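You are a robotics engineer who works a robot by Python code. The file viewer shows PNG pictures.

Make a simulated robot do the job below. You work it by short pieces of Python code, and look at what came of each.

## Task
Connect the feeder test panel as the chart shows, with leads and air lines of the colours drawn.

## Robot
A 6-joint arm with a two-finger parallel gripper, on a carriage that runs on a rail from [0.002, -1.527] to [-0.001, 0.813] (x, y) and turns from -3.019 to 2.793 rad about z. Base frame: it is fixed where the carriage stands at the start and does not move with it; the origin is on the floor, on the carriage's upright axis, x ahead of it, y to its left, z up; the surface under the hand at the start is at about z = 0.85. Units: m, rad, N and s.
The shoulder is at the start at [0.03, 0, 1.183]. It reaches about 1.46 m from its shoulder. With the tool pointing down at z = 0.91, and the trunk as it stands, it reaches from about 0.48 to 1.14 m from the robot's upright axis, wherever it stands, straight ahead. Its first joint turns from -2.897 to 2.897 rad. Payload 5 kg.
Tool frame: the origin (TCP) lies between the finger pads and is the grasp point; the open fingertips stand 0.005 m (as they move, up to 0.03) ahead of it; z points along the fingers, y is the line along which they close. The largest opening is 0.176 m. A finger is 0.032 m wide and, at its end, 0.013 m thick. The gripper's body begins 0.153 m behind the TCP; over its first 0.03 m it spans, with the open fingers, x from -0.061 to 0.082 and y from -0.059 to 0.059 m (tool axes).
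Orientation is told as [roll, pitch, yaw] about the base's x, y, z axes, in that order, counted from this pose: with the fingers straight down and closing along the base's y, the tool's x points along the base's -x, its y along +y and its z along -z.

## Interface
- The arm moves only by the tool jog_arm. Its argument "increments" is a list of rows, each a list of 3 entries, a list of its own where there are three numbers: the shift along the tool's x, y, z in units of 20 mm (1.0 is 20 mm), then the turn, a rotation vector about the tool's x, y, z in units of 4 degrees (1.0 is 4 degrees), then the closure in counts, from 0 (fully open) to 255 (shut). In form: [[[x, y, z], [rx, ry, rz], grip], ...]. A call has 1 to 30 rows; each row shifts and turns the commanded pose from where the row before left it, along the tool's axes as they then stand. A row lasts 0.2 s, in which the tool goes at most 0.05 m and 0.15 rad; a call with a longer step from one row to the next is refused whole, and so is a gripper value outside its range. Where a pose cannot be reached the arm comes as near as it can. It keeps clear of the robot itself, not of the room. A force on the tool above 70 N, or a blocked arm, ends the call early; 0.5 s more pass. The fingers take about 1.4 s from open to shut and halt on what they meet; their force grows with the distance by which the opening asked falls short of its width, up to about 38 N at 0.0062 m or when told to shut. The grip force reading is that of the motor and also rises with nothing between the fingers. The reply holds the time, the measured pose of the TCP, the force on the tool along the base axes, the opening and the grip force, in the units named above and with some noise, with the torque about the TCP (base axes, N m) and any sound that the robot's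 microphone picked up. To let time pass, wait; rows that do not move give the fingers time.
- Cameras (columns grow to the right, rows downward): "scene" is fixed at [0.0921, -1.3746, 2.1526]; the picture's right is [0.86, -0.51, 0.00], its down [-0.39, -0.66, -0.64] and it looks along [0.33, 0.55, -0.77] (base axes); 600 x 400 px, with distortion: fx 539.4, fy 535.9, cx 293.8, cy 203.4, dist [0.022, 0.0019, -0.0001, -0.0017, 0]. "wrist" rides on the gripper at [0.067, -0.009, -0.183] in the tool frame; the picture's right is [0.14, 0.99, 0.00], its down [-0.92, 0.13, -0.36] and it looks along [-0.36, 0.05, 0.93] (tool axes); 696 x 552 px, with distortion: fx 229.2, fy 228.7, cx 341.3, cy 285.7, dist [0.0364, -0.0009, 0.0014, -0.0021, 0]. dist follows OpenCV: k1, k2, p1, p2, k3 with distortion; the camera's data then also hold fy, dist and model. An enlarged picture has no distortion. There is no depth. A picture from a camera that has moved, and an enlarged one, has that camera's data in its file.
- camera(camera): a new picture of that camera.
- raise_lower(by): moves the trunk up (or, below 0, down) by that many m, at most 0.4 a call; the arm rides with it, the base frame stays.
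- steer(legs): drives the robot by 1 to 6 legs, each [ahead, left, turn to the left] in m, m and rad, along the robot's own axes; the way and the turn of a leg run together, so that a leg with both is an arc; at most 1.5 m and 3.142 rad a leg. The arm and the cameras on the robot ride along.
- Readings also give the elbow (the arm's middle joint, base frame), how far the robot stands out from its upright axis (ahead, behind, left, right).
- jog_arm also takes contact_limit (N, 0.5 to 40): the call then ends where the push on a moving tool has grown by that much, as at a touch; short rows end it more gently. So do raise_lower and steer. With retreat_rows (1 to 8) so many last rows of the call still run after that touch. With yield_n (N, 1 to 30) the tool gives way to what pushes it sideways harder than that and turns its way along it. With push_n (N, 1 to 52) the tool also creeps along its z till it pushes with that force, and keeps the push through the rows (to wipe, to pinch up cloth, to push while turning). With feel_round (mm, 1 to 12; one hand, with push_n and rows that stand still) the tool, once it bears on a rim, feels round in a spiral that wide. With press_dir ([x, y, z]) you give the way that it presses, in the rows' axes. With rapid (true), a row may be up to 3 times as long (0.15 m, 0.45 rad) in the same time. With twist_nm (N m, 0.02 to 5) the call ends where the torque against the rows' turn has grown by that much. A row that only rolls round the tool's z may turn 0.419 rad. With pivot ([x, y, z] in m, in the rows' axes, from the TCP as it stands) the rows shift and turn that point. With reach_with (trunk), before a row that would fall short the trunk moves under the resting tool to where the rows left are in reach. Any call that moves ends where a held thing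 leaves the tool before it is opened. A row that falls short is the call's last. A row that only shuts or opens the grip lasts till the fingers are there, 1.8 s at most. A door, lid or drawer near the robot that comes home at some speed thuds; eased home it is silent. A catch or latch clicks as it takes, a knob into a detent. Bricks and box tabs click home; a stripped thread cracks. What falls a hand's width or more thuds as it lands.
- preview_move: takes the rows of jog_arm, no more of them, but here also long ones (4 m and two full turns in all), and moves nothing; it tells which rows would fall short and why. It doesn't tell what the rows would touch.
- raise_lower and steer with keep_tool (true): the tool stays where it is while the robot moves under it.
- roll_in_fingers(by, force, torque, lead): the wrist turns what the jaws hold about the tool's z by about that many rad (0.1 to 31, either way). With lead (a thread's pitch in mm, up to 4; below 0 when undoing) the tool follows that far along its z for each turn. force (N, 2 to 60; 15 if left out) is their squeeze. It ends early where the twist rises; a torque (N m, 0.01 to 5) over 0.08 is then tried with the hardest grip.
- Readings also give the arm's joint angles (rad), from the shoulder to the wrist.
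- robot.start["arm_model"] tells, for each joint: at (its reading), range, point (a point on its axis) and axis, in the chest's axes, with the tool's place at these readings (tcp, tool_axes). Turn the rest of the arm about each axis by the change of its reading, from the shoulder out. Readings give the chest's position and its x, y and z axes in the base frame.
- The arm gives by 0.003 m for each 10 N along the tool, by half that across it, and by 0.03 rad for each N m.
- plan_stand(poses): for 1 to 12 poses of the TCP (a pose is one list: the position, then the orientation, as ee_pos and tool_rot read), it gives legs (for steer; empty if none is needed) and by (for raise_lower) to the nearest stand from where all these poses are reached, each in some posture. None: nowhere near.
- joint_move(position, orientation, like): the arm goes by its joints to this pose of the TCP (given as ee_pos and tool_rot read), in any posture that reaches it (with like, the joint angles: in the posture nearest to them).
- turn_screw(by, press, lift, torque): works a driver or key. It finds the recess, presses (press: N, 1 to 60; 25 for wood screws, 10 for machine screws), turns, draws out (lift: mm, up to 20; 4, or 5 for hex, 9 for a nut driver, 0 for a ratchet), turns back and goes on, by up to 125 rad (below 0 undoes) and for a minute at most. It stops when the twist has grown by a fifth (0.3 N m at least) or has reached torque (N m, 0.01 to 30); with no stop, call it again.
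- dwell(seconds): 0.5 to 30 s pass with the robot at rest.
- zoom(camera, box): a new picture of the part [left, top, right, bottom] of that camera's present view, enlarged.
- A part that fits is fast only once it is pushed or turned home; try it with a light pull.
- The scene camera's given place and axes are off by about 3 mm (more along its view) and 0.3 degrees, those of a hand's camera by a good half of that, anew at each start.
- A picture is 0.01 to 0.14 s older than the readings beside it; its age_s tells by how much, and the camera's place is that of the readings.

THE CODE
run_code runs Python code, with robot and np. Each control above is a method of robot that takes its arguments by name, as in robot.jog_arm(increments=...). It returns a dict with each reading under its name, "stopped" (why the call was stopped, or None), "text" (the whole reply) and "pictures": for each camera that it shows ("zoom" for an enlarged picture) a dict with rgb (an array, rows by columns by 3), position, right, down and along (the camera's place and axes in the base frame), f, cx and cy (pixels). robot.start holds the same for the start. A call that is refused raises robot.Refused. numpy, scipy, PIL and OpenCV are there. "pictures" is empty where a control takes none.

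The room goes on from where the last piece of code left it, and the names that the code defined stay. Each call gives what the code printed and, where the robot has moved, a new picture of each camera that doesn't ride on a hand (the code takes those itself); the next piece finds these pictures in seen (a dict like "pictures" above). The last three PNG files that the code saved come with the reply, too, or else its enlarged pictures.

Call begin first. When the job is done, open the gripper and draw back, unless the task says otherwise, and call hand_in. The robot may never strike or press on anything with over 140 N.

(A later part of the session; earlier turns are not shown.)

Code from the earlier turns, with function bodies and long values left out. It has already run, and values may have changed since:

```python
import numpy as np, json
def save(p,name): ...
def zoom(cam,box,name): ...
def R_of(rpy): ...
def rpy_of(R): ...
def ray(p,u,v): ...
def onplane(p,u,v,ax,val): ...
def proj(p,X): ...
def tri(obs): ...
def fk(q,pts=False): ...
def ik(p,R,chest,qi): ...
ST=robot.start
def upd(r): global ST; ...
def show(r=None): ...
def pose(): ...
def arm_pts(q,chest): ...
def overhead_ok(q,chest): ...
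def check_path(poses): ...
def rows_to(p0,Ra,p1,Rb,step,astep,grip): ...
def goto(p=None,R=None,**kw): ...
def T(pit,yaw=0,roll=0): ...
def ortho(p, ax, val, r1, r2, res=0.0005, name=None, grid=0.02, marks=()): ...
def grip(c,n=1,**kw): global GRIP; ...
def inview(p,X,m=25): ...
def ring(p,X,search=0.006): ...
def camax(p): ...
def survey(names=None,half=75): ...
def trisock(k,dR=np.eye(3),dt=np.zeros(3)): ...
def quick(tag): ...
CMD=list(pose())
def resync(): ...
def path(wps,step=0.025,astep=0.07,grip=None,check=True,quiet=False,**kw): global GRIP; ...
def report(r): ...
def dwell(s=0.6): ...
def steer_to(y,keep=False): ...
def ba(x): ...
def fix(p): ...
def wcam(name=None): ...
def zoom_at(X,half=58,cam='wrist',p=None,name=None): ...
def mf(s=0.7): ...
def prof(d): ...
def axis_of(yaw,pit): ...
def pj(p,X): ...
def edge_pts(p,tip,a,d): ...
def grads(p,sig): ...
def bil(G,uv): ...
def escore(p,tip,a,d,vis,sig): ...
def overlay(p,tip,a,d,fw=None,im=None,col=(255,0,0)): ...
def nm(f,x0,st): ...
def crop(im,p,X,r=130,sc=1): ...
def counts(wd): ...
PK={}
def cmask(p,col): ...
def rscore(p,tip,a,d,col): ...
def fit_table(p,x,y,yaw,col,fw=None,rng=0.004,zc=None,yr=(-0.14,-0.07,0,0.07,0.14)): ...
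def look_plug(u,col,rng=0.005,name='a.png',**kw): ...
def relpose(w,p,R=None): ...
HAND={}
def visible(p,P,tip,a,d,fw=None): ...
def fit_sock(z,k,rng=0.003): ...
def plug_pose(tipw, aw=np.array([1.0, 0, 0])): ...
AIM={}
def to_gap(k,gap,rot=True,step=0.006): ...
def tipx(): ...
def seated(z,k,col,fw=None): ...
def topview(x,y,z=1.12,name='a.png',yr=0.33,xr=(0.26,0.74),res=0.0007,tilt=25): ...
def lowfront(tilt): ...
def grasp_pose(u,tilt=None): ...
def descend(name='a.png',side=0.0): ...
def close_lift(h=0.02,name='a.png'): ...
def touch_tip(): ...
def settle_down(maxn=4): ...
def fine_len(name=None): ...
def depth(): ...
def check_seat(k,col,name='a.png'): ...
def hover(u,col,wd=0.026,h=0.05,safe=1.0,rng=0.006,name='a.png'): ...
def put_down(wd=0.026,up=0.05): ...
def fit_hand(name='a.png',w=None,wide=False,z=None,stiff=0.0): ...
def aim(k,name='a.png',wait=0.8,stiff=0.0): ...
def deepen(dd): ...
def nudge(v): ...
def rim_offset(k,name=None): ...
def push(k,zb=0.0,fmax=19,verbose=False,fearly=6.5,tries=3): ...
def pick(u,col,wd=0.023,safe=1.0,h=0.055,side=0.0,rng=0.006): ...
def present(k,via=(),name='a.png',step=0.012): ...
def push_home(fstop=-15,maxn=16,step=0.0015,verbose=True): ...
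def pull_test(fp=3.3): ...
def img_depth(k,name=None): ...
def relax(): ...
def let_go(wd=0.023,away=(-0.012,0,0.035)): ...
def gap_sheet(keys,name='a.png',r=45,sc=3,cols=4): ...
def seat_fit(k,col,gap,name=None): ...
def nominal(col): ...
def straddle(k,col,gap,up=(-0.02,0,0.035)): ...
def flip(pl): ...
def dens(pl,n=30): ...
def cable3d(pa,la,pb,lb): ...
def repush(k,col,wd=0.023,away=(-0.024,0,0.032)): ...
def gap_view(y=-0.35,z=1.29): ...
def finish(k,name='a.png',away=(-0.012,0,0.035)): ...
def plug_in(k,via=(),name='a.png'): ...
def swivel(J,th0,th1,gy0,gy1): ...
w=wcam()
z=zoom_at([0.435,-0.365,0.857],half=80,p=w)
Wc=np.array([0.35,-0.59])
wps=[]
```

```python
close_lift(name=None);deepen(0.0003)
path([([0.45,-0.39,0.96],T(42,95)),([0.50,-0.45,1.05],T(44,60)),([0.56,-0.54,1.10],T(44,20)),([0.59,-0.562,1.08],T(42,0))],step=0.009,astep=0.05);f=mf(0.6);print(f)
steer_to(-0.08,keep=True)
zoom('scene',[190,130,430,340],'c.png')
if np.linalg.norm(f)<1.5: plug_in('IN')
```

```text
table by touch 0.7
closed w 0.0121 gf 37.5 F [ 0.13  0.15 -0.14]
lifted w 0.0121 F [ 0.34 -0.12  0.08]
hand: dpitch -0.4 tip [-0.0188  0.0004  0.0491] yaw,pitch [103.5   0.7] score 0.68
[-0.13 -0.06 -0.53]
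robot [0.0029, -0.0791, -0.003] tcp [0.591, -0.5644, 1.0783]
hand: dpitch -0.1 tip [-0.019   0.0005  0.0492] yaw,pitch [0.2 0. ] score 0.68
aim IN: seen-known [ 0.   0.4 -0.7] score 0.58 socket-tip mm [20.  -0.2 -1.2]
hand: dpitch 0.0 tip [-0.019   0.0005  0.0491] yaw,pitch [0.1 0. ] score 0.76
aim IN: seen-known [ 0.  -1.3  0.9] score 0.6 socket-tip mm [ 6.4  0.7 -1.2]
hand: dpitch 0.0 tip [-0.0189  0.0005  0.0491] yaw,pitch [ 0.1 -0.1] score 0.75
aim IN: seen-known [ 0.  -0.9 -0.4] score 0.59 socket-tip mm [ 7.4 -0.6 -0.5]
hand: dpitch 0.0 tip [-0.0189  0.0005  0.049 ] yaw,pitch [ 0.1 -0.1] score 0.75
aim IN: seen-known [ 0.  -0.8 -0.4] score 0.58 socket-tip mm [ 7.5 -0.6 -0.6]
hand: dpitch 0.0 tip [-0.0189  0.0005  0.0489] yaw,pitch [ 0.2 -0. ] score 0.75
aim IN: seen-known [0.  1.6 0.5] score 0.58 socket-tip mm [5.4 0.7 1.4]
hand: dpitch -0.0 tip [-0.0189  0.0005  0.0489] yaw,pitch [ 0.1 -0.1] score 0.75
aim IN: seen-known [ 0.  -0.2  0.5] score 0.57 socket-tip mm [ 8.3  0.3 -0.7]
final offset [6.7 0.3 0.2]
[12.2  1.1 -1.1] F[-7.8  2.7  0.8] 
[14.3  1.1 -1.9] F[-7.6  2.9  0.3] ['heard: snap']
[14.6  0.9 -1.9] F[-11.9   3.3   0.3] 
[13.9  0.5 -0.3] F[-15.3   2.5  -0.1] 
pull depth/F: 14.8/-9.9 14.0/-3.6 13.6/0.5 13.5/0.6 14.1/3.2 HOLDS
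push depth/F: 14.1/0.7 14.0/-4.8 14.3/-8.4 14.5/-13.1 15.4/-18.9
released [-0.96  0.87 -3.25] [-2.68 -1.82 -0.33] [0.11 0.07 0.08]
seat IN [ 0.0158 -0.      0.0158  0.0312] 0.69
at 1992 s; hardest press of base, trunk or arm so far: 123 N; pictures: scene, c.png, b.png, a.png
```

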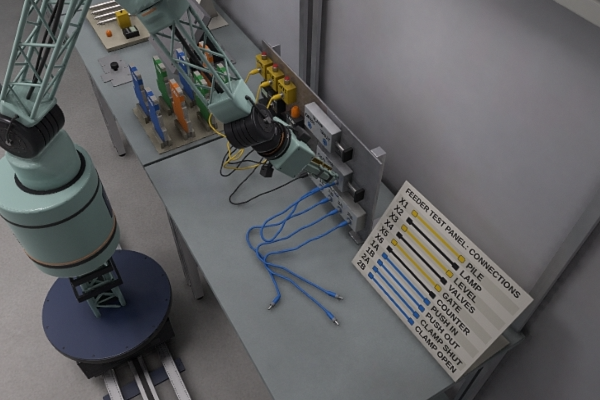

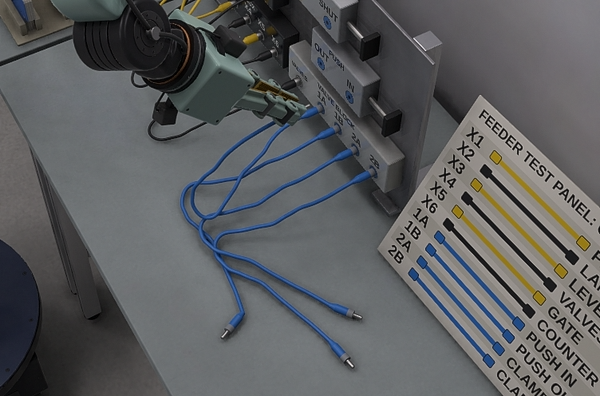

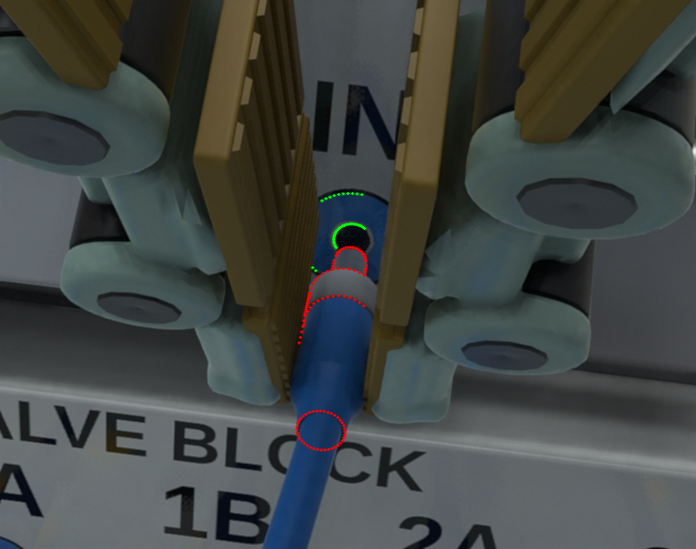

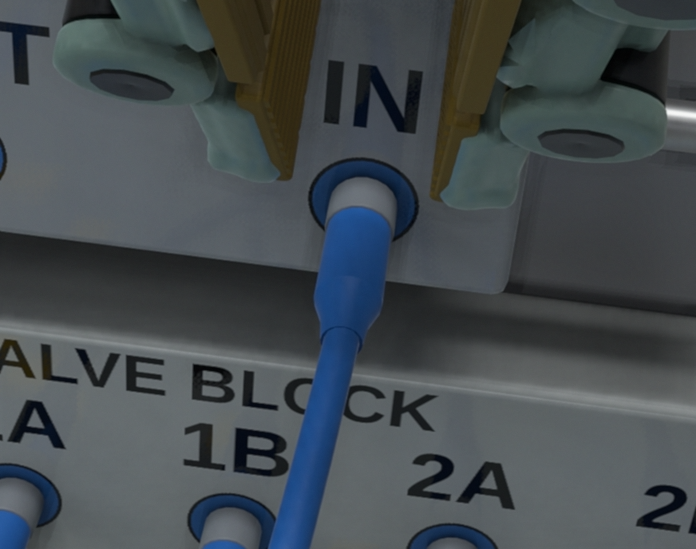

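```python
goto([0.58,-0.60,1.15],T(44));steer_to(-0.27)
w=topview(0.48,-0.70,1.12,'b.png',tilt=20,yr=0.25,xr=(0.34,0.70),res=0.0006)
z=zoom_at([0.435,-0.715,0.857],half=70,p=w);ortho(z,2,0.856,(-0.78,-0.64),(0.37,0.51),0.0003,'a.png',0.02);
```

```text
robot [-0.0012, -0.2747, 0.005] tcp [0.583, -0.7926, 1.1494]
at 1998 s; hardest press of base, trunk or arm so far: 123 N; pictures: scene, b.png, a.png
```

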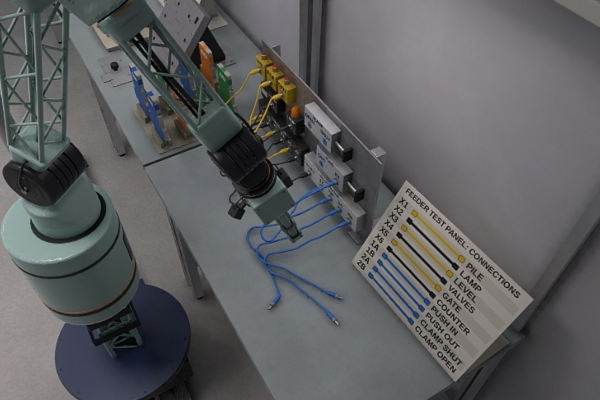

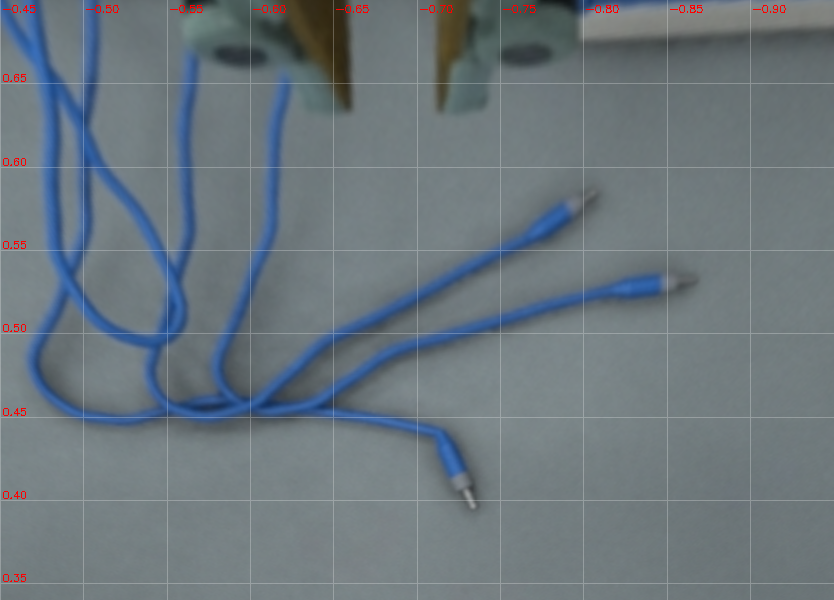

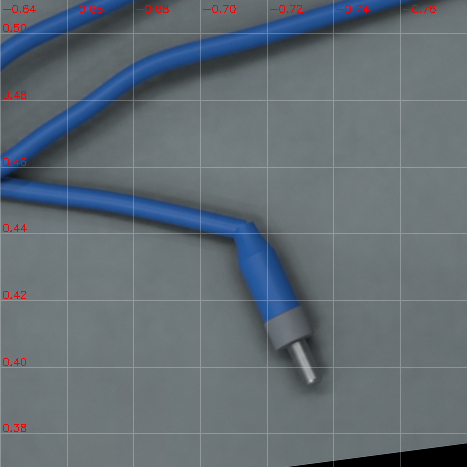

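```python
goto([0.45,-0.71,1.08],T(46,10))
swivel((0.441,-0.713),-156,-80,24,72)
w=wcam();z=zoom_at([0.445,-0.735,0.857],half=80,p=w);ortho(z,2,0.856,(-0.80,-0.66),(0.38,0.51),0.0003,'a.png',0.02);
```

```text
down [0.3943, -0.705, 0.88] [ 0.06 -0.37  0.16]
at 2018 s; hardest press of base, trunk or arm so far: 123 N; pictures: scene, a.png
```

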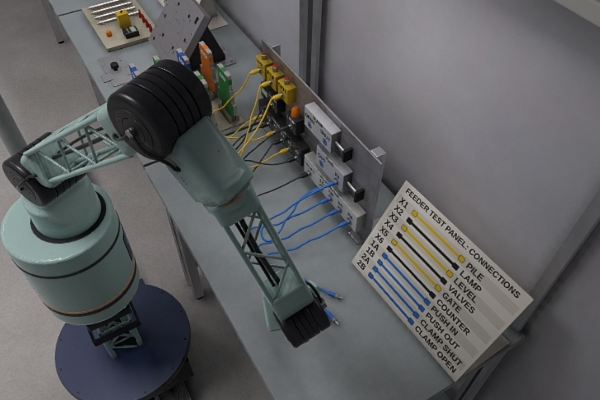

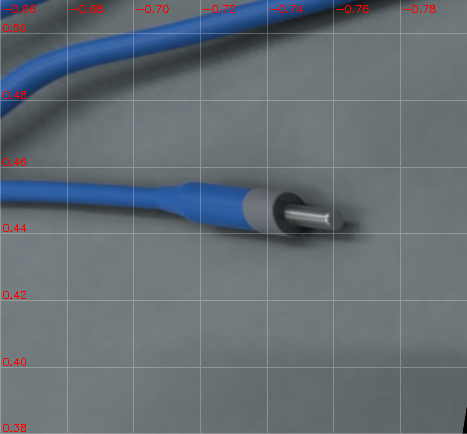

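```python
path([([0.44,-0.75,1.08],T(46,55)),([0.48,-0.74,1.10],T(47,0))]);steer_to(-0.08,keep=True)
pick([0.448,-0.729,np.radians(-97)],'b',wd=0.022,safe=1.05)
```

```text
robot [-0.0003, -0.0799, 0.006] tcp [0.4815, -0.7357, 1.1017]
q [0.763, 0.714, 0.0, 2.189, 1.227, -0.59, -0.36]
plug [ 0.4465 -0.7347 -1.6993  0.0263] score 0.62 region 1.0
plug [ 0.4468 -0.7345 -1.7014  0.0272] score 0.663 region 1.0
down [0.4487, -0.7211, 0.8839] F [ 0.31 -0.04  0.68] touch True
  deeper [0.4487, -0.7211, 0.8839] [-0.15 -0.01  0.48]
  deeper [0.4487, -0.7211, 0.8838] [-0.01  0.06  2.72]
plug [ 0.4462 -0.7353 -1.6981  0.0322] score 0.657 region 1.0
lengthwise error mm 2.6
plug [ 0.4476 -0.7345 -1.6998  0.0303] score 0.665 region 1.0
now -3.7 [-0.13 -0.46  2.83]
at 2046 s; hardest press of base, trunk or arm so far: 123 N; pictures: scene, b.png, a.png
```

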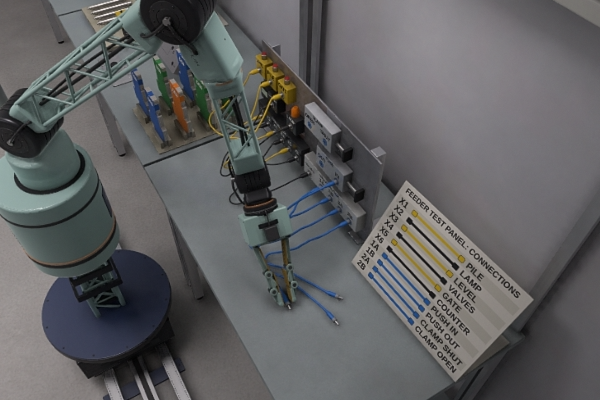

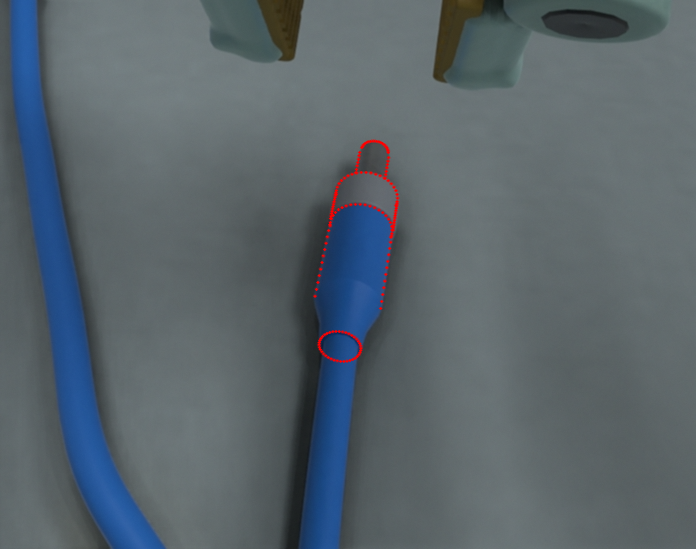

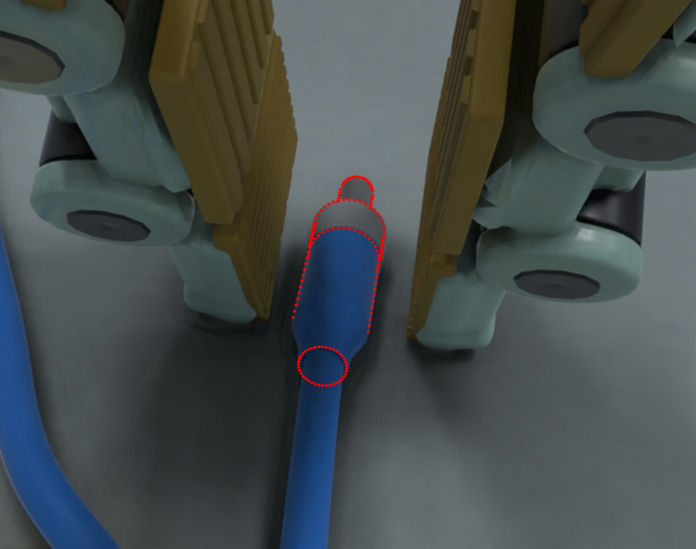

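```python
fine_len('b.png');assert abs(touch_tip()[0])<0.0013
close_lift(name=None);deepen(0.0003)
path([([0.40,-0.70,0.915],T(42,-97)),([0.365,-0.62,0.94],T(44,-85))],step=0.007,astep=0.05);print(mf());zoom('scene',[190,150,430,360],'c.png')
steer_to(0.03,keep=True)
path([([0.37,-0.55,1.02],T(47,-60)),([0.45,-0.49,1.10],T(48,-25)),([0.56,-0.482,1.10],T(44,0))],step=0.009,astep=0.05);print(mf())
zoom('scene',[190,130,430,340],'a.png');
```

```text
lengthwise error mm -3.7
plug [ 0.4472 -0.7363 -1.6993  0.0329] score 0.656 region 1.0
now 0.4 [0.07 0.09 2.22]
table by touch 1.9
closed w 0.0121 gf 36.9 F [-0.07 -0.02  0.16]
lifted w 0.0121 F [ 0.05 -0.11 -0.32]
hand: dpitch 1.1 tip [-0.02   -0.0003  0.0491] yaw,pitch [-97.9   0.5] score 0.66
[ 0.13 -0.15 -0.08]
robot [-0.0019, 0.0208, 0.008] tcp [0.3642, -0.6234, 0.9397]
Traceback (most recent call last):
  File "code129", line 6, in <module>
    path([([0.37,-0.55,1.02],T(47,-60)),([0.45,-0.49,1.10],T(48,-25)),([0.56,-0.482,1.10],T(44,0))],step=0.009,astep=0.05);print(mf())
    ~~~~^^^^^^^^^^^^^^^^^^^^^^^^^^^^^^^^^^^^^^^^^^^^^^^^^^^^^^^^^^^^^^^^^^^^^^^^^^^^^^^^^^^^^^^^^^^^^^^^^^^^^^^^^^^^^^^^^^
  File "code19", line 12, in path
    if check: check_path(poses[::2]+poses[-1:])
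              ~~~~~~~~~~^^^^^^^^^^^^^^^^^^^^^^^
  File "code8", line 17, in check_path
    if e>0.003: raise RuntimeError(f'unreachable {p} e={e} q={qq}')
                ^^^^^^^^^^^^^^^^^^^^^^^^^^^^^^^^^^^^^^^^^^^^^^^^^^^
RuntimeError: unreachable [ 0.37 -0.55  1.02] e=0.007039033736681066 q=[ 1.0296  0.5179  0.      2.5656  0.0194 -0.7467 -0.0018]
at 2062 s; hardest press of base, trunk or arm so far: 123 N; pictures: scene, b.png, c.png
```

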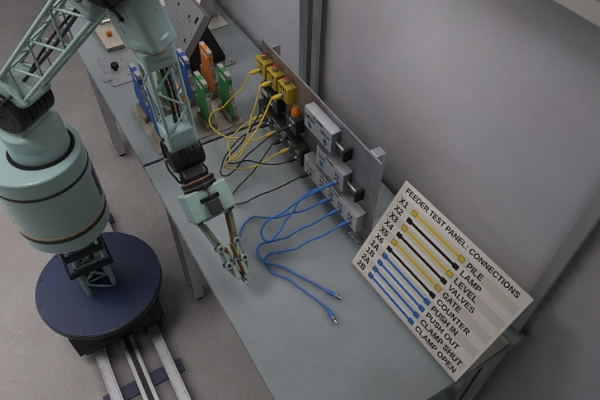

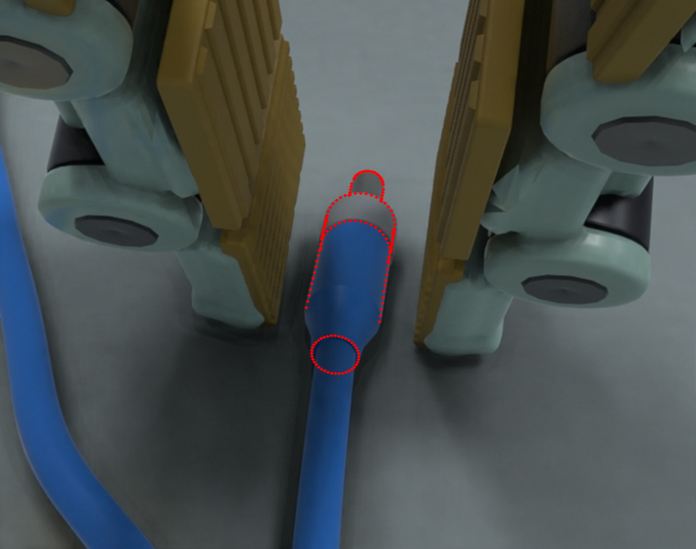

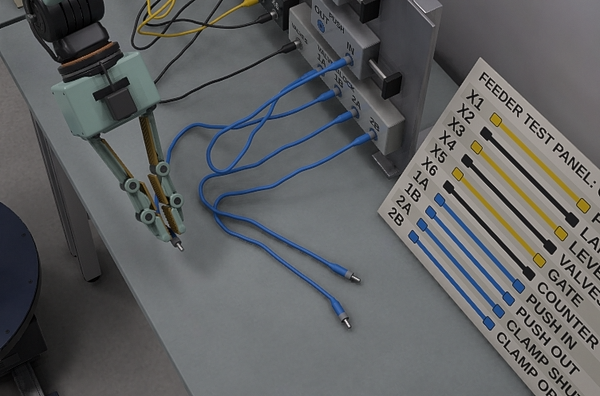

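```python
import inspect
print(CMD)
r=robot.dwell(seconds=0.5)
print(r['text'])
wcam('w.png')
```

```text
[array([ 0.3642, -0.6234,  0.9397]), array([[-0.0628,  0.9965,  0.0548],
       [ 0.7214,  0.0833, -0.6875],
       [-0.6896, -0.0036, -0.7241]])]
clock: 2062.1
ee_pos: [0.3642, -0.6233, 0.9397]
tool_rot: [-0.005, -0.761, -1.484]
contact_force: [-0.1, -0.3, 0.1]
mean force: [0.07, -0.37, -0.41]
wrist_torque: [0.0, -0.01, -0.03]
gripper_width: 0.0121
gripper_force: 37.2
joint angles: [0.934, 0.693, 0.0, 2.386, 0.602, -0.707, -0.056]
elbow: [0.2991, -0.3335, 1.6471]
trunk travel left (down, up): [-0.144, 0.206]
robot x, y, heading: [-0.0019, 0.0209, 0.008]
stands out: [0.412, 0.247, 1.019, 1.783]
chest position: [-0.0002, 0.0246, 1.1766]
chest axes: [[1.0, 0.007, 0.0], [-0.007, 1.0, 0.0], [0.0, 0.0, 1.0]]
hardest press of base, trunk or arm so far: 123 N
stops so far: 1
at 2062 s; hardest press of base, trunk or arm so far: 123 N; pictures: scene, w.png
```

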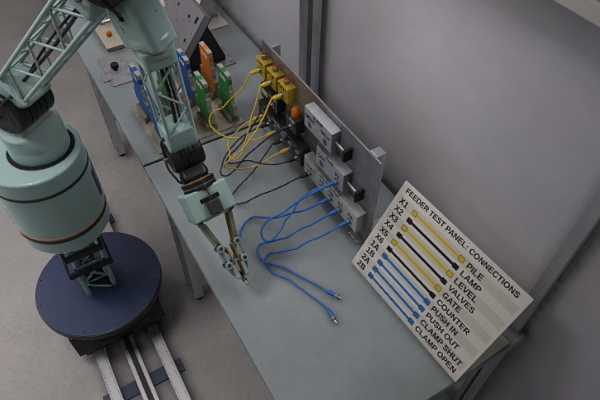

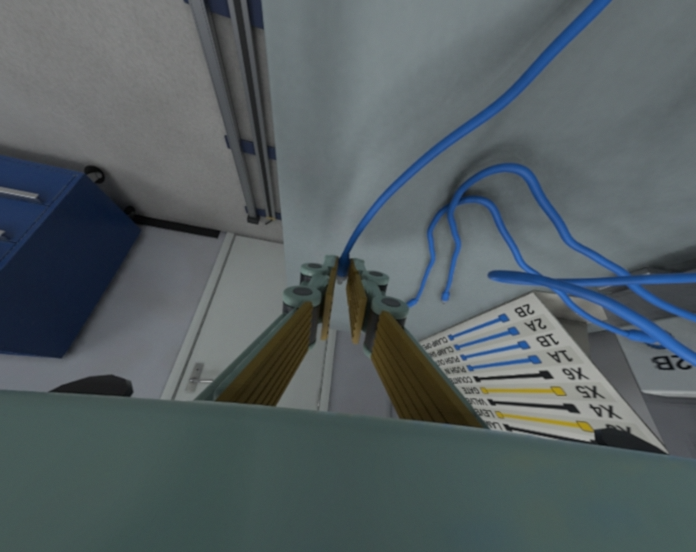

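```python
steer_to(0.14,keep=True)
print(mf())
path([([0.38,-0.55,1.02],T(47,-60))],step=0.009,astep=0.05);print(mf(),ST['joint angles'])
path([([0.46,-0.49,1.10],T(48,-25))],step=0.009,astep=0.05);print(mf(),ST['joint angles'])
wcam('w.png');zoom('scene',[190,130,400,330],'a.png')
```

```text
robot [-0.0025, 0.1433, 0.007] tcp [0.3643, -0.6229, 0.9396]
[ 0.12  0.15 -0.24]
[-0.32 -0.05 -0.62] [1.136, 0.572, 0.0, 2.354, -0.108, -0.604, 0.037]
[ 0.37  0.18 -0.3 ] [1.21, 0.473, 0.0, 2.248, -1.189, -0.593, 0.545]
at 2074 s; hardest press of base, trunk or arm so far: 123 N; pictures: scene, w.png, a.png
```

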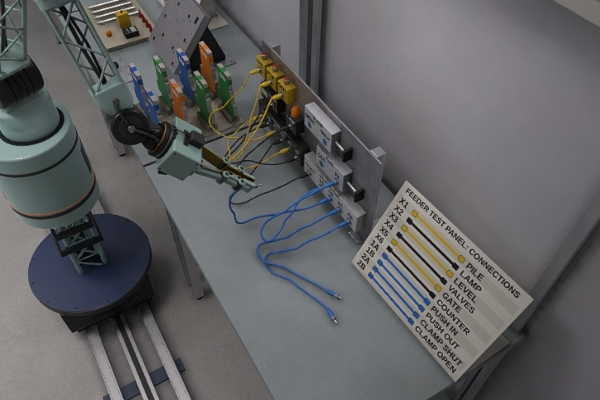

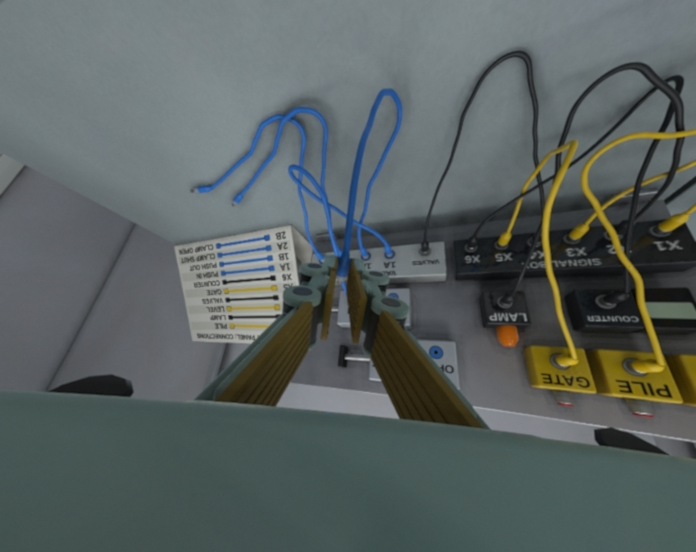

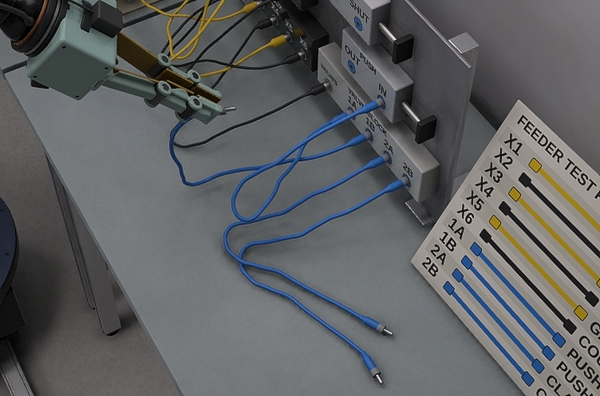

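```python
path([([0.56,-0.482,1.09],T(44,0))],step=0.009,astep=0.05);print(mf(),ST['joint angles'])
steer_to(0.05,keep=True);print(mf(),ST['joint angles'])
wcam('w.png');zoom('scene',[190,130,400,330],'a.png')
```

```text
[ 0.04 -0.19 -0.2 ] [1.133, 0.581, 0.0, 1.97, -1.81, -0.702, 0.892]
robot [0.0004, 0.0475, 0.006] tcp [0.5597, -0.4808, 1.0897]
[-0.12 -0.21 -0.32] [1.066, 0.503, 0.0, 2.15, -1.642, -0.651, 0.745]
at 2082 s; hardest press of base, trunk or arm so far: 123 N; pictures: scene, w.png, a.png
```

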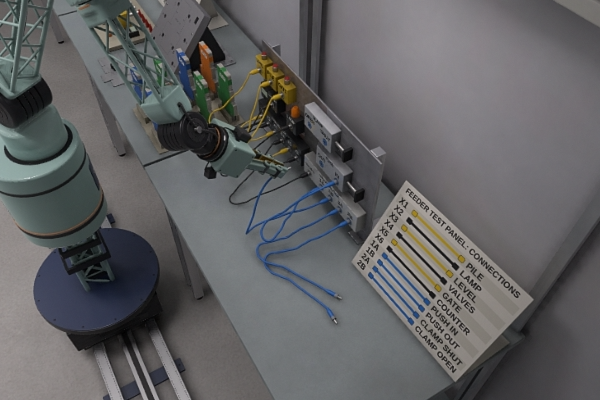

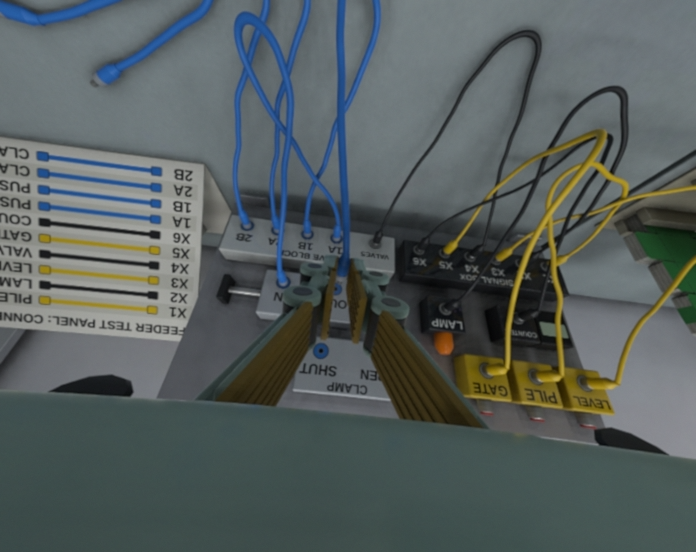

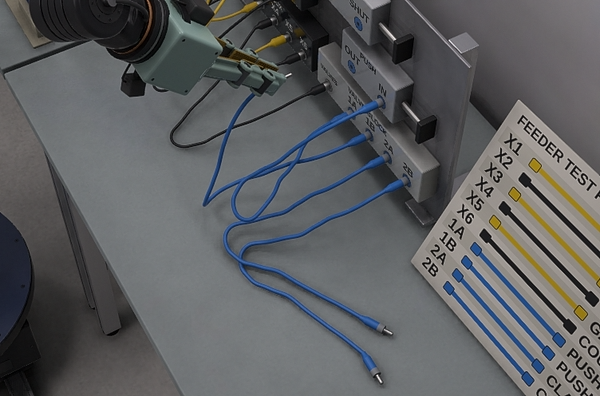

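```python
print(plug_in('OUT'))
```

```text
hand: dpitch -0.3 tip [-0.0202 -0.0001  0.0492] yaw,pitch [0.2 0.4] score 0.66
aim OUT: seen-known [ 0.  -0.5 -0.2] score 0.53 socket-tip mm [21.5 -0.1 -0.1]
hand: dpitch 0.1 tip [-0.0202 -0.0001  0.0491] yaw,pitch [-0.2 -0.3] score 0.72
aim OUT: seen-known [0.  0.2 1. ] score 0.56 socket-tip mm [ 5.6 -0.1  0.5]
final offset [ 5.8 -0.1  0.4]
[13.5 -0.5  0.4] F[-8.4  0.9 -1.2] ['heard: snap']
[13.8  0.6 -0.3] F[-9.   0.8 -0.7] 
[14.1 -0.9 -0.7] F[-12.1   1.5  -3.7] 
[15.4 -0.6  0.8] F[-15.7   1.2  -3.2] 
pull depth/F: 15.5/-8.1 14.8/-4.5 14.8/-0.7 14.1/2.0 HOLDS
push depth/F: 15.1/-1.9 14.7/-4.6 16.4/-8.4 15.1/-12.7 14.4/-16.6
released [-1.22 -1.   -3.29] [-0.57  0.21 -0.38] [-0.2   0.06 -0.02]
seat OUT [ 0.0154 -0.0006 -0.0034  0.0243] 0.69
True
at 2119 s; hardest press of base, trunk or arm so far: 123 N; pictures: scene, b.png, a.png
```

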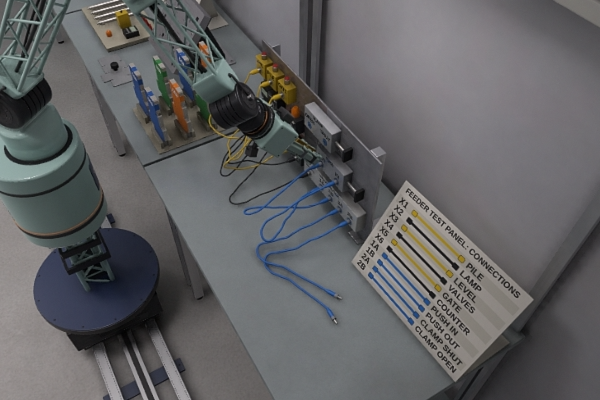

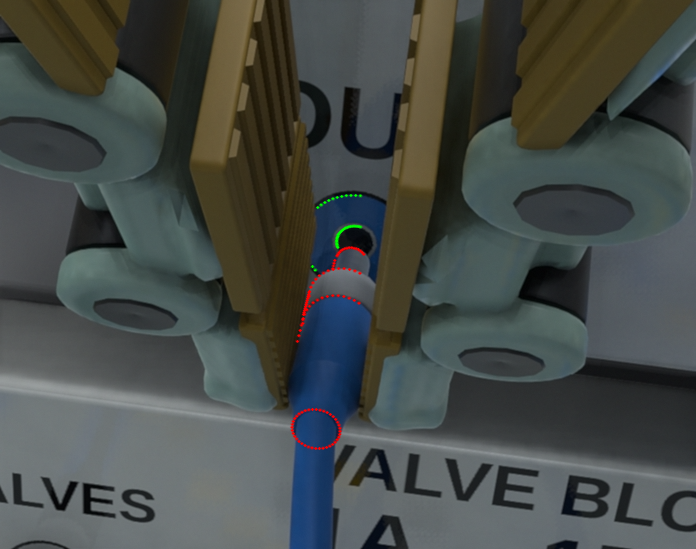

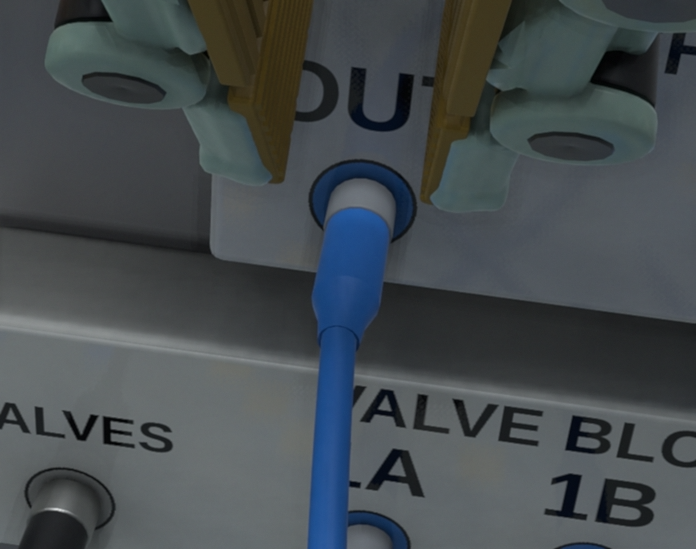

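```python
goto([0.58,-0.482,1.14],T(44))
steer_to(-0.10,keep=True)
w=topview(0.50,-0.70,1.14,'a.png',yr=0.27,xr=(0.30,0.74),res=0.0006)
print(ST['joint angles'])
zoom('scene',[220,140,400,340],'b.png')
```

```text
robot [-0.0011, -0.0922, 0.014] tcp [0.5824, -0.4773, 1.1397]
[1.084, 0.456, 0.0, 1.895, -2.503, -0.677, 1.581]
at 2128 s; hardest press of base, trunk or arm so far: 123 N; pictures: scene, a.png, b.png
```

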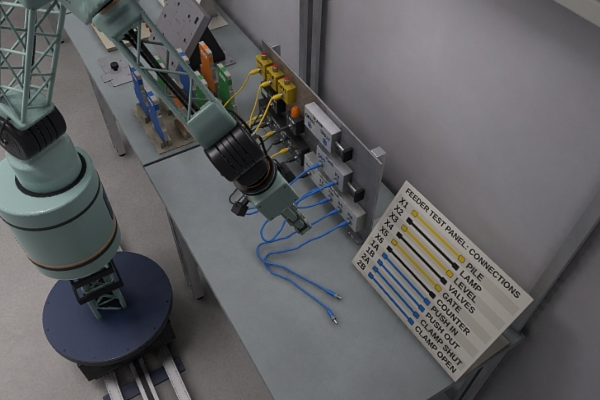

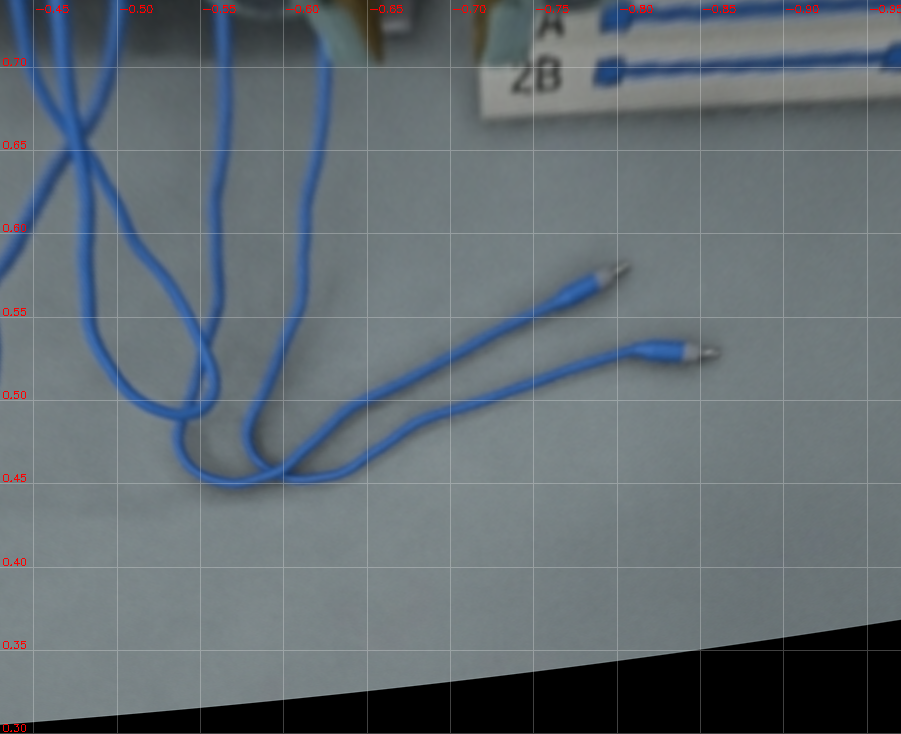

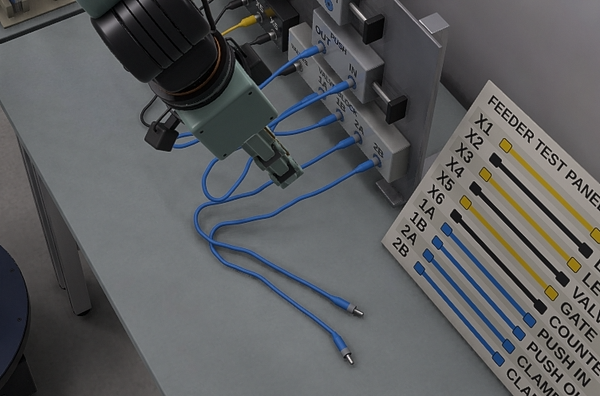

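```python
steer_to(-0.05,keep=True)
pick([0.570,-0.783,np.radians(-62)],'b',wd=0.022,safe=1.05)
print(PK['u'],PK['sc'])
```

```text
robot [0.0032, -0.0468, 0.005] tcp [0.5007, -0.7026, 1.1401]
q [0.895, 0.759, 0.0, 2.032, 0.37, -0.36, -0.195]
plug [ 0.5674 -0.7799 -1.0898  0.0127] score 0.548 region 1.0
plug [ 0.5687 -0.7808 -1.0878  0.0151] score 0.578 region 1.0
down [0.562, -0.7675, 0.8827] F [-0.21  0.47  0.42] touch True
  deeper [0.562, -0.7675, 0.8827] [ 0.07 -0.04  0.3 ]
  deeper [0.562, -0.7675, 0.8826] [ 0.12 -0.08  2.4 ]
plug [ 0.5662 -0.7804 -1.0908  0.0136] score 0.638 region 1.0
lengthwise error mm -1.9
plug [ 0.5673 -0.7815 -1.0918  0.0143] score 0.636 region 1.0
now -0.7 [0.04 0.34 0.96]
[ 0.5673 -0.7815 -1.0918  0.0143] 0.6360017528066464
at 2147 s; hardest press of base, trunk or arm so far: 123 N; pictures: scene, b.png, a.png
```

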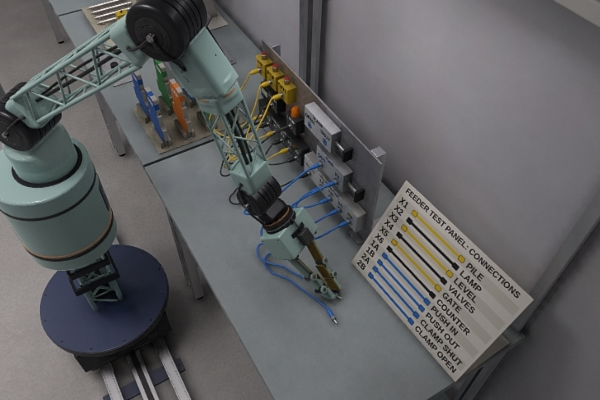

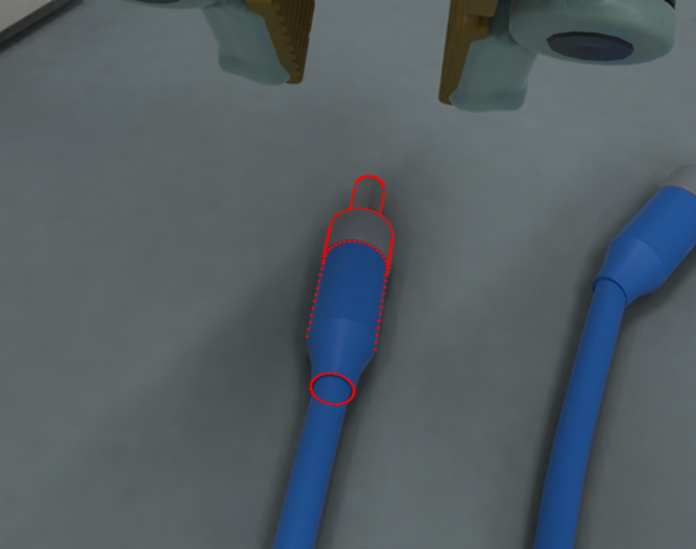

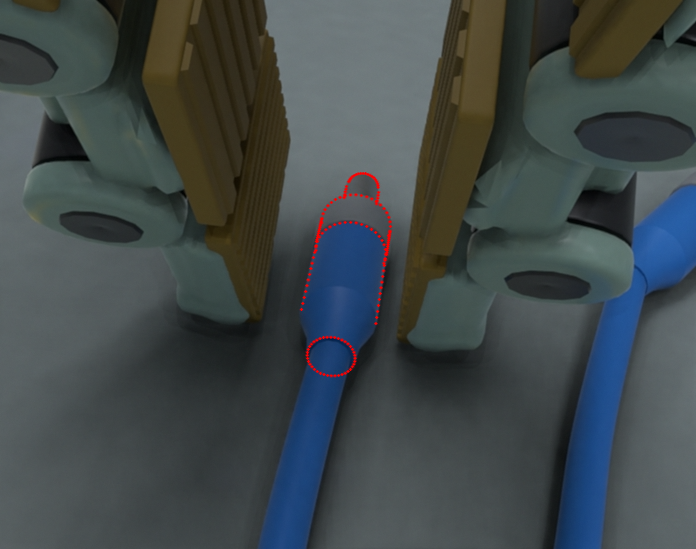

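```python
close_lift(name='b.png'); deepen(0.0003)
print({k:HAND[k] for k in ('col','tip','a','sc')})
path([([0.54,-0.73,1.00],T(46,-52))],step=0.009,astep=0.05);print(mf(),ST['joint angles'])
wcam('w.png');zoom('scene',[220,140,400,340],'a.png')
```

```text
table by touch 0.9
closed w 0.0121 gf 37.8 F [ 0.19  0.15 -0.11]
lifted w 0.0121 F [-0.11  0.02 -0.2 ]
hand: dpitch 0.5 tip [-0.0184 -0.0013  0.0488] yaw,pitch [-64.5   0.4] score 0.67
{'col': 'b', 'tip': array([-0.0185, -0.0012,  0.049 ]), 'a': array([-0.7678, -0.0361,  0.6397]), 'sc': np.float64(0.6748860045683741)}
[-0.19  0.17 -0.17] [0.941, 0.649, 0.0, 2.197, -0.028, -0.51, 0.01]
at 2154 s; hardest press of base, trunk or arm so far: 123 N; pictures: scene, b.png, w.png, a.png
```

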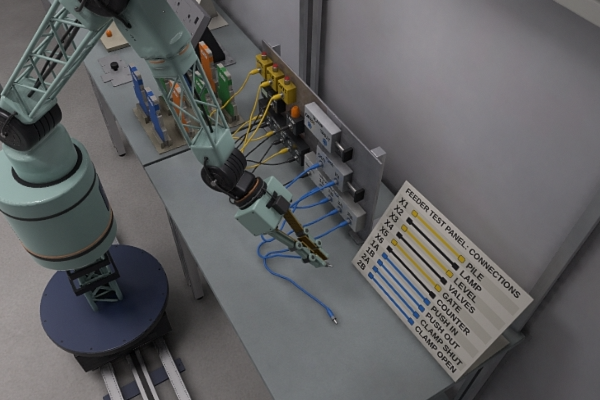

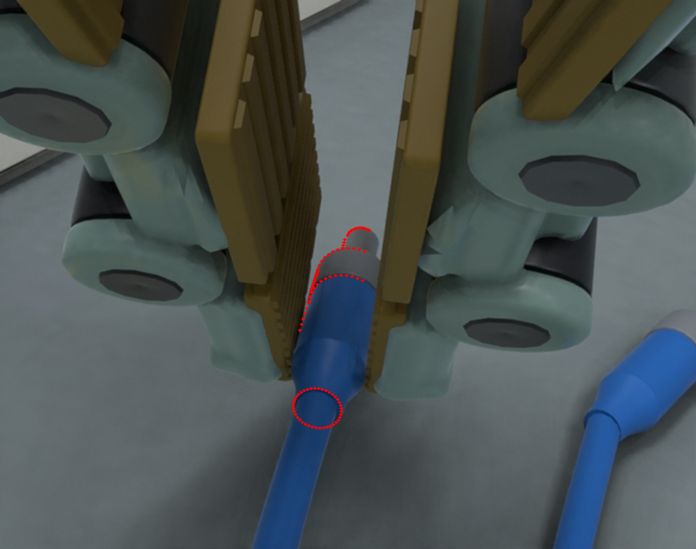

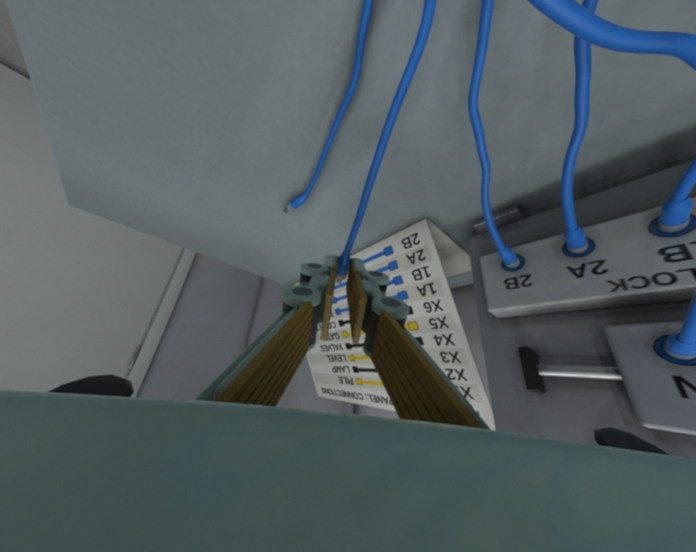

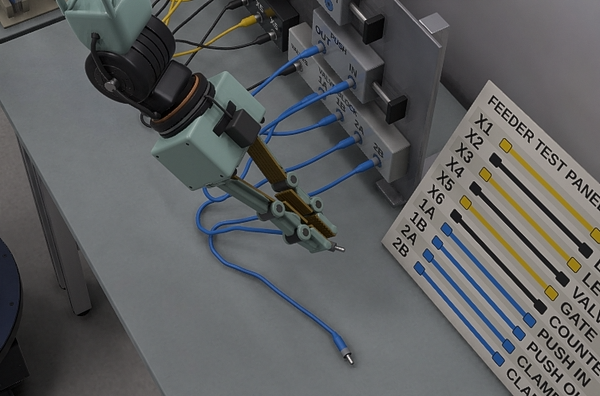

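```python
HAND['tip'][1]=-0.0003; HAND['a'][1]=-0.005; HAND['a']/=np.linalg.norm(HAND['a'])
path([([0.51,-0.68,1.10],T(48,-35))],step=0.009,astep=0.05);print(mf(),ST['joint angles'])
steer_to(0.05,keep=True)
path([([0.52,-0.60,1.17],T(46,-15)),([0.56,-0.50,1.18],T(44,0))],step=0.009,astep=0.05);print(mf(),ST['joint angles'],ST['elbow'])
wcam('w.png');zoom('scene',[210,110,410,340],'a.png')
```

```text
[0.2  0.06 0.11] [1.061, 0.468, 0.0, 2.269, -0.726, -0.496, 0.358]
robot [0.0024, 0.0499, 0.009] tcp [0.5103, -0.6784, 1.099]
[ 0.05 -0.01 -0.64] [1.08, 0.398, 0.0, 2.063, -1.883, -0.696, 1.045] [0.1686, -0.209, 1.755]
at 2167 s; hardest press of base, trunk or arm so far: 123 N; pictures: scene, w.png, a.png
```

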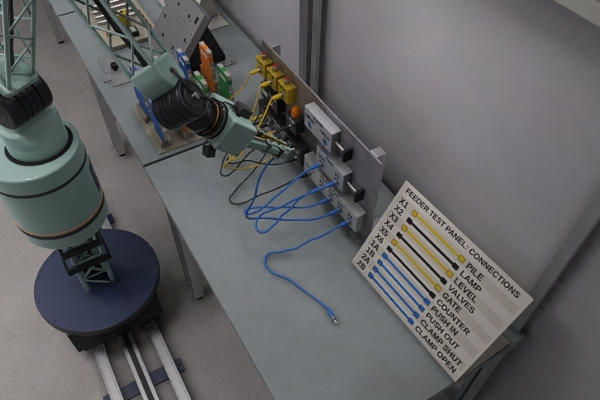

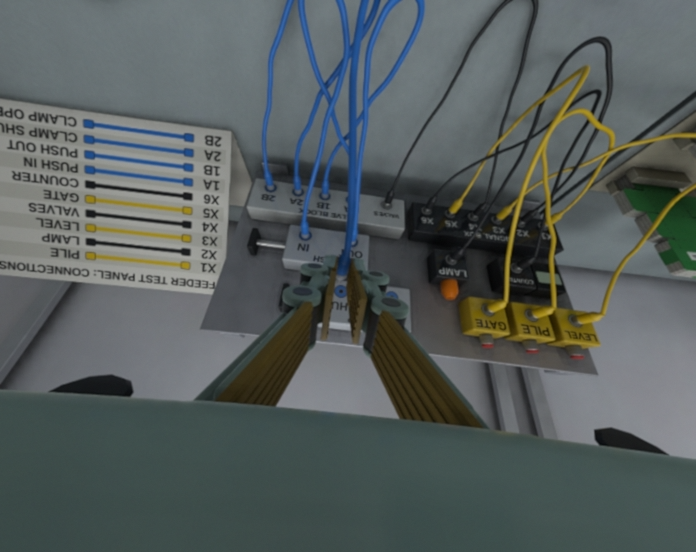

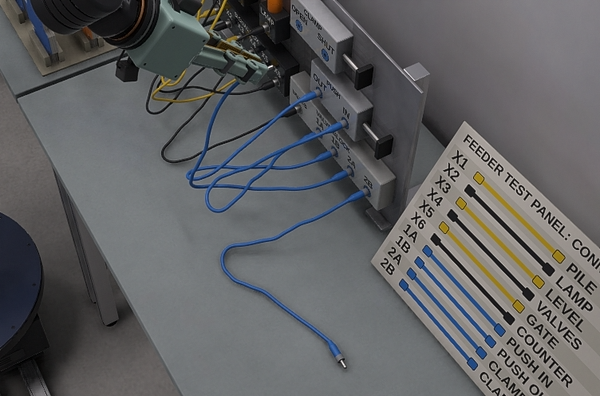

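```python
e=present('SHUT',name='b.png');print(e,AIM['sc'],HAND['sc'],mf())
print({k:HAND[k] for k in ('col','tip','a','sc')})
zoom('scene',[210,110,410,300],'a.png')
```

```text
hand: dpitch -0.0 tip [-0.0186 -0.0008  0.0488] yaw,pitch [-1.2  0.2] score 0.63
aim SHUT: seen-known [ 0.  -0.3 -0.5] score 0.52 socket-tip mm [21.1 -1.1 -2. ]
hand: dpitch 0.0 tip [-0.0185 -0.0005  0.0486] yaw,pitch [0.4 0. ] score 0.67
aim SHUT: seen-known [0.  0.7 0.7] score 0.54 socket-tip mm [5.2 0.6 0.8]
hand: dpitch -0.2 tip [-0.0185 -0.001   0.0484] yaw,pitch [-0.2  0.2] score 0.67
aim SHUT: seen-known [0.  0.2 0.9] score 0.56 socket-tip mm [ 5.7  1.  -0.6]
hand: dpitch 0.0 tip [-0.0185 -0.0004  0.0483] yaw,pitch [0.5 0.2] score 0.67
aim SHUT: seen-known [ 0.  -0.1 -0.4] score 0.55 socket-tip mm [ 5.7 -0.3  0.2]
final offset [ 5.6 -0.3  0.2]
[ 0.0056 -0.0003  0.0002] 0.5464292516938497 0.6684237179498614 [ 0.02 -0.04 -0.4 ]
{'col': 'b', 'tip': array([-0.0185, -0.0004,  0.0483]), 'a': array([-0.7698, -0.0178,  0.638 ]), 'sc': np.float64(0.6684237179498614)}
at 2175 s; hardest press of base, trunk or arm so far: 123 N; pictures: scene, b.png, a.png
```

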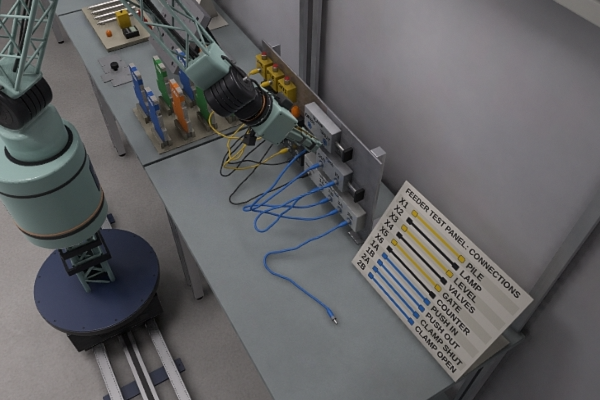

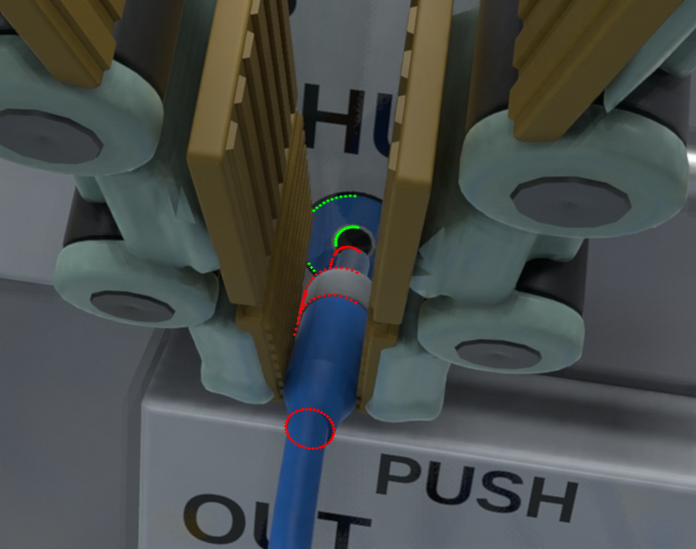

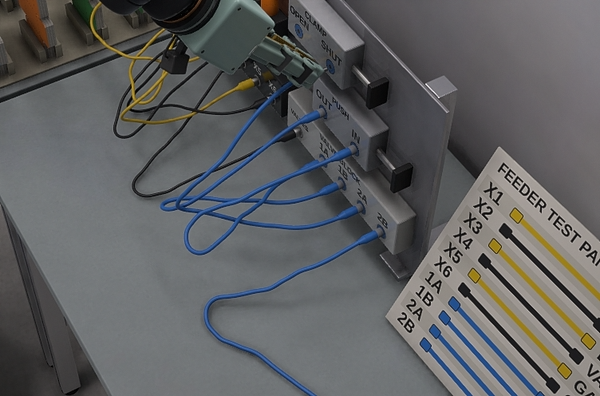

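```python
if push('SHUT'): print(finish('SHUT','a.png'))
else: print('NOT IN')
```

```text
[13.6  0.2  0.7] F[-8.9 -2.6  0.1] ['heard: snap']
[13.6  0.2  0.7] F[-11.7  -3.3   2.5] 
[13.1  0.4  0.2] F[-14.4  -3.   -0.1] 
[13.4  0.9 -0.3] F[-21.5  -1.9   1.8] 
pull depth/F: 13.8/-15.2 13.5/-9.4 12.6/-5.9 13.2/-0.1 13.2/0.2 11.6/1.6 HOLDS
push depth/F: 13.5/-1.9 12.9/-7.2 13.4/-9.3 13.6/-13.0 13.1/-16.2
released [ 0.35 -4.23 -0.57] [-2.3   1.36  0.32] [ 0.1  -0.12 -0.27]
seat SHUT [ 0.0145 -0.0005  0.0007  0.024 ] 0.7
True
at 2210 s; hardest press of base, trunk or arm so far: 123 N; pictures: scene, a.png
```

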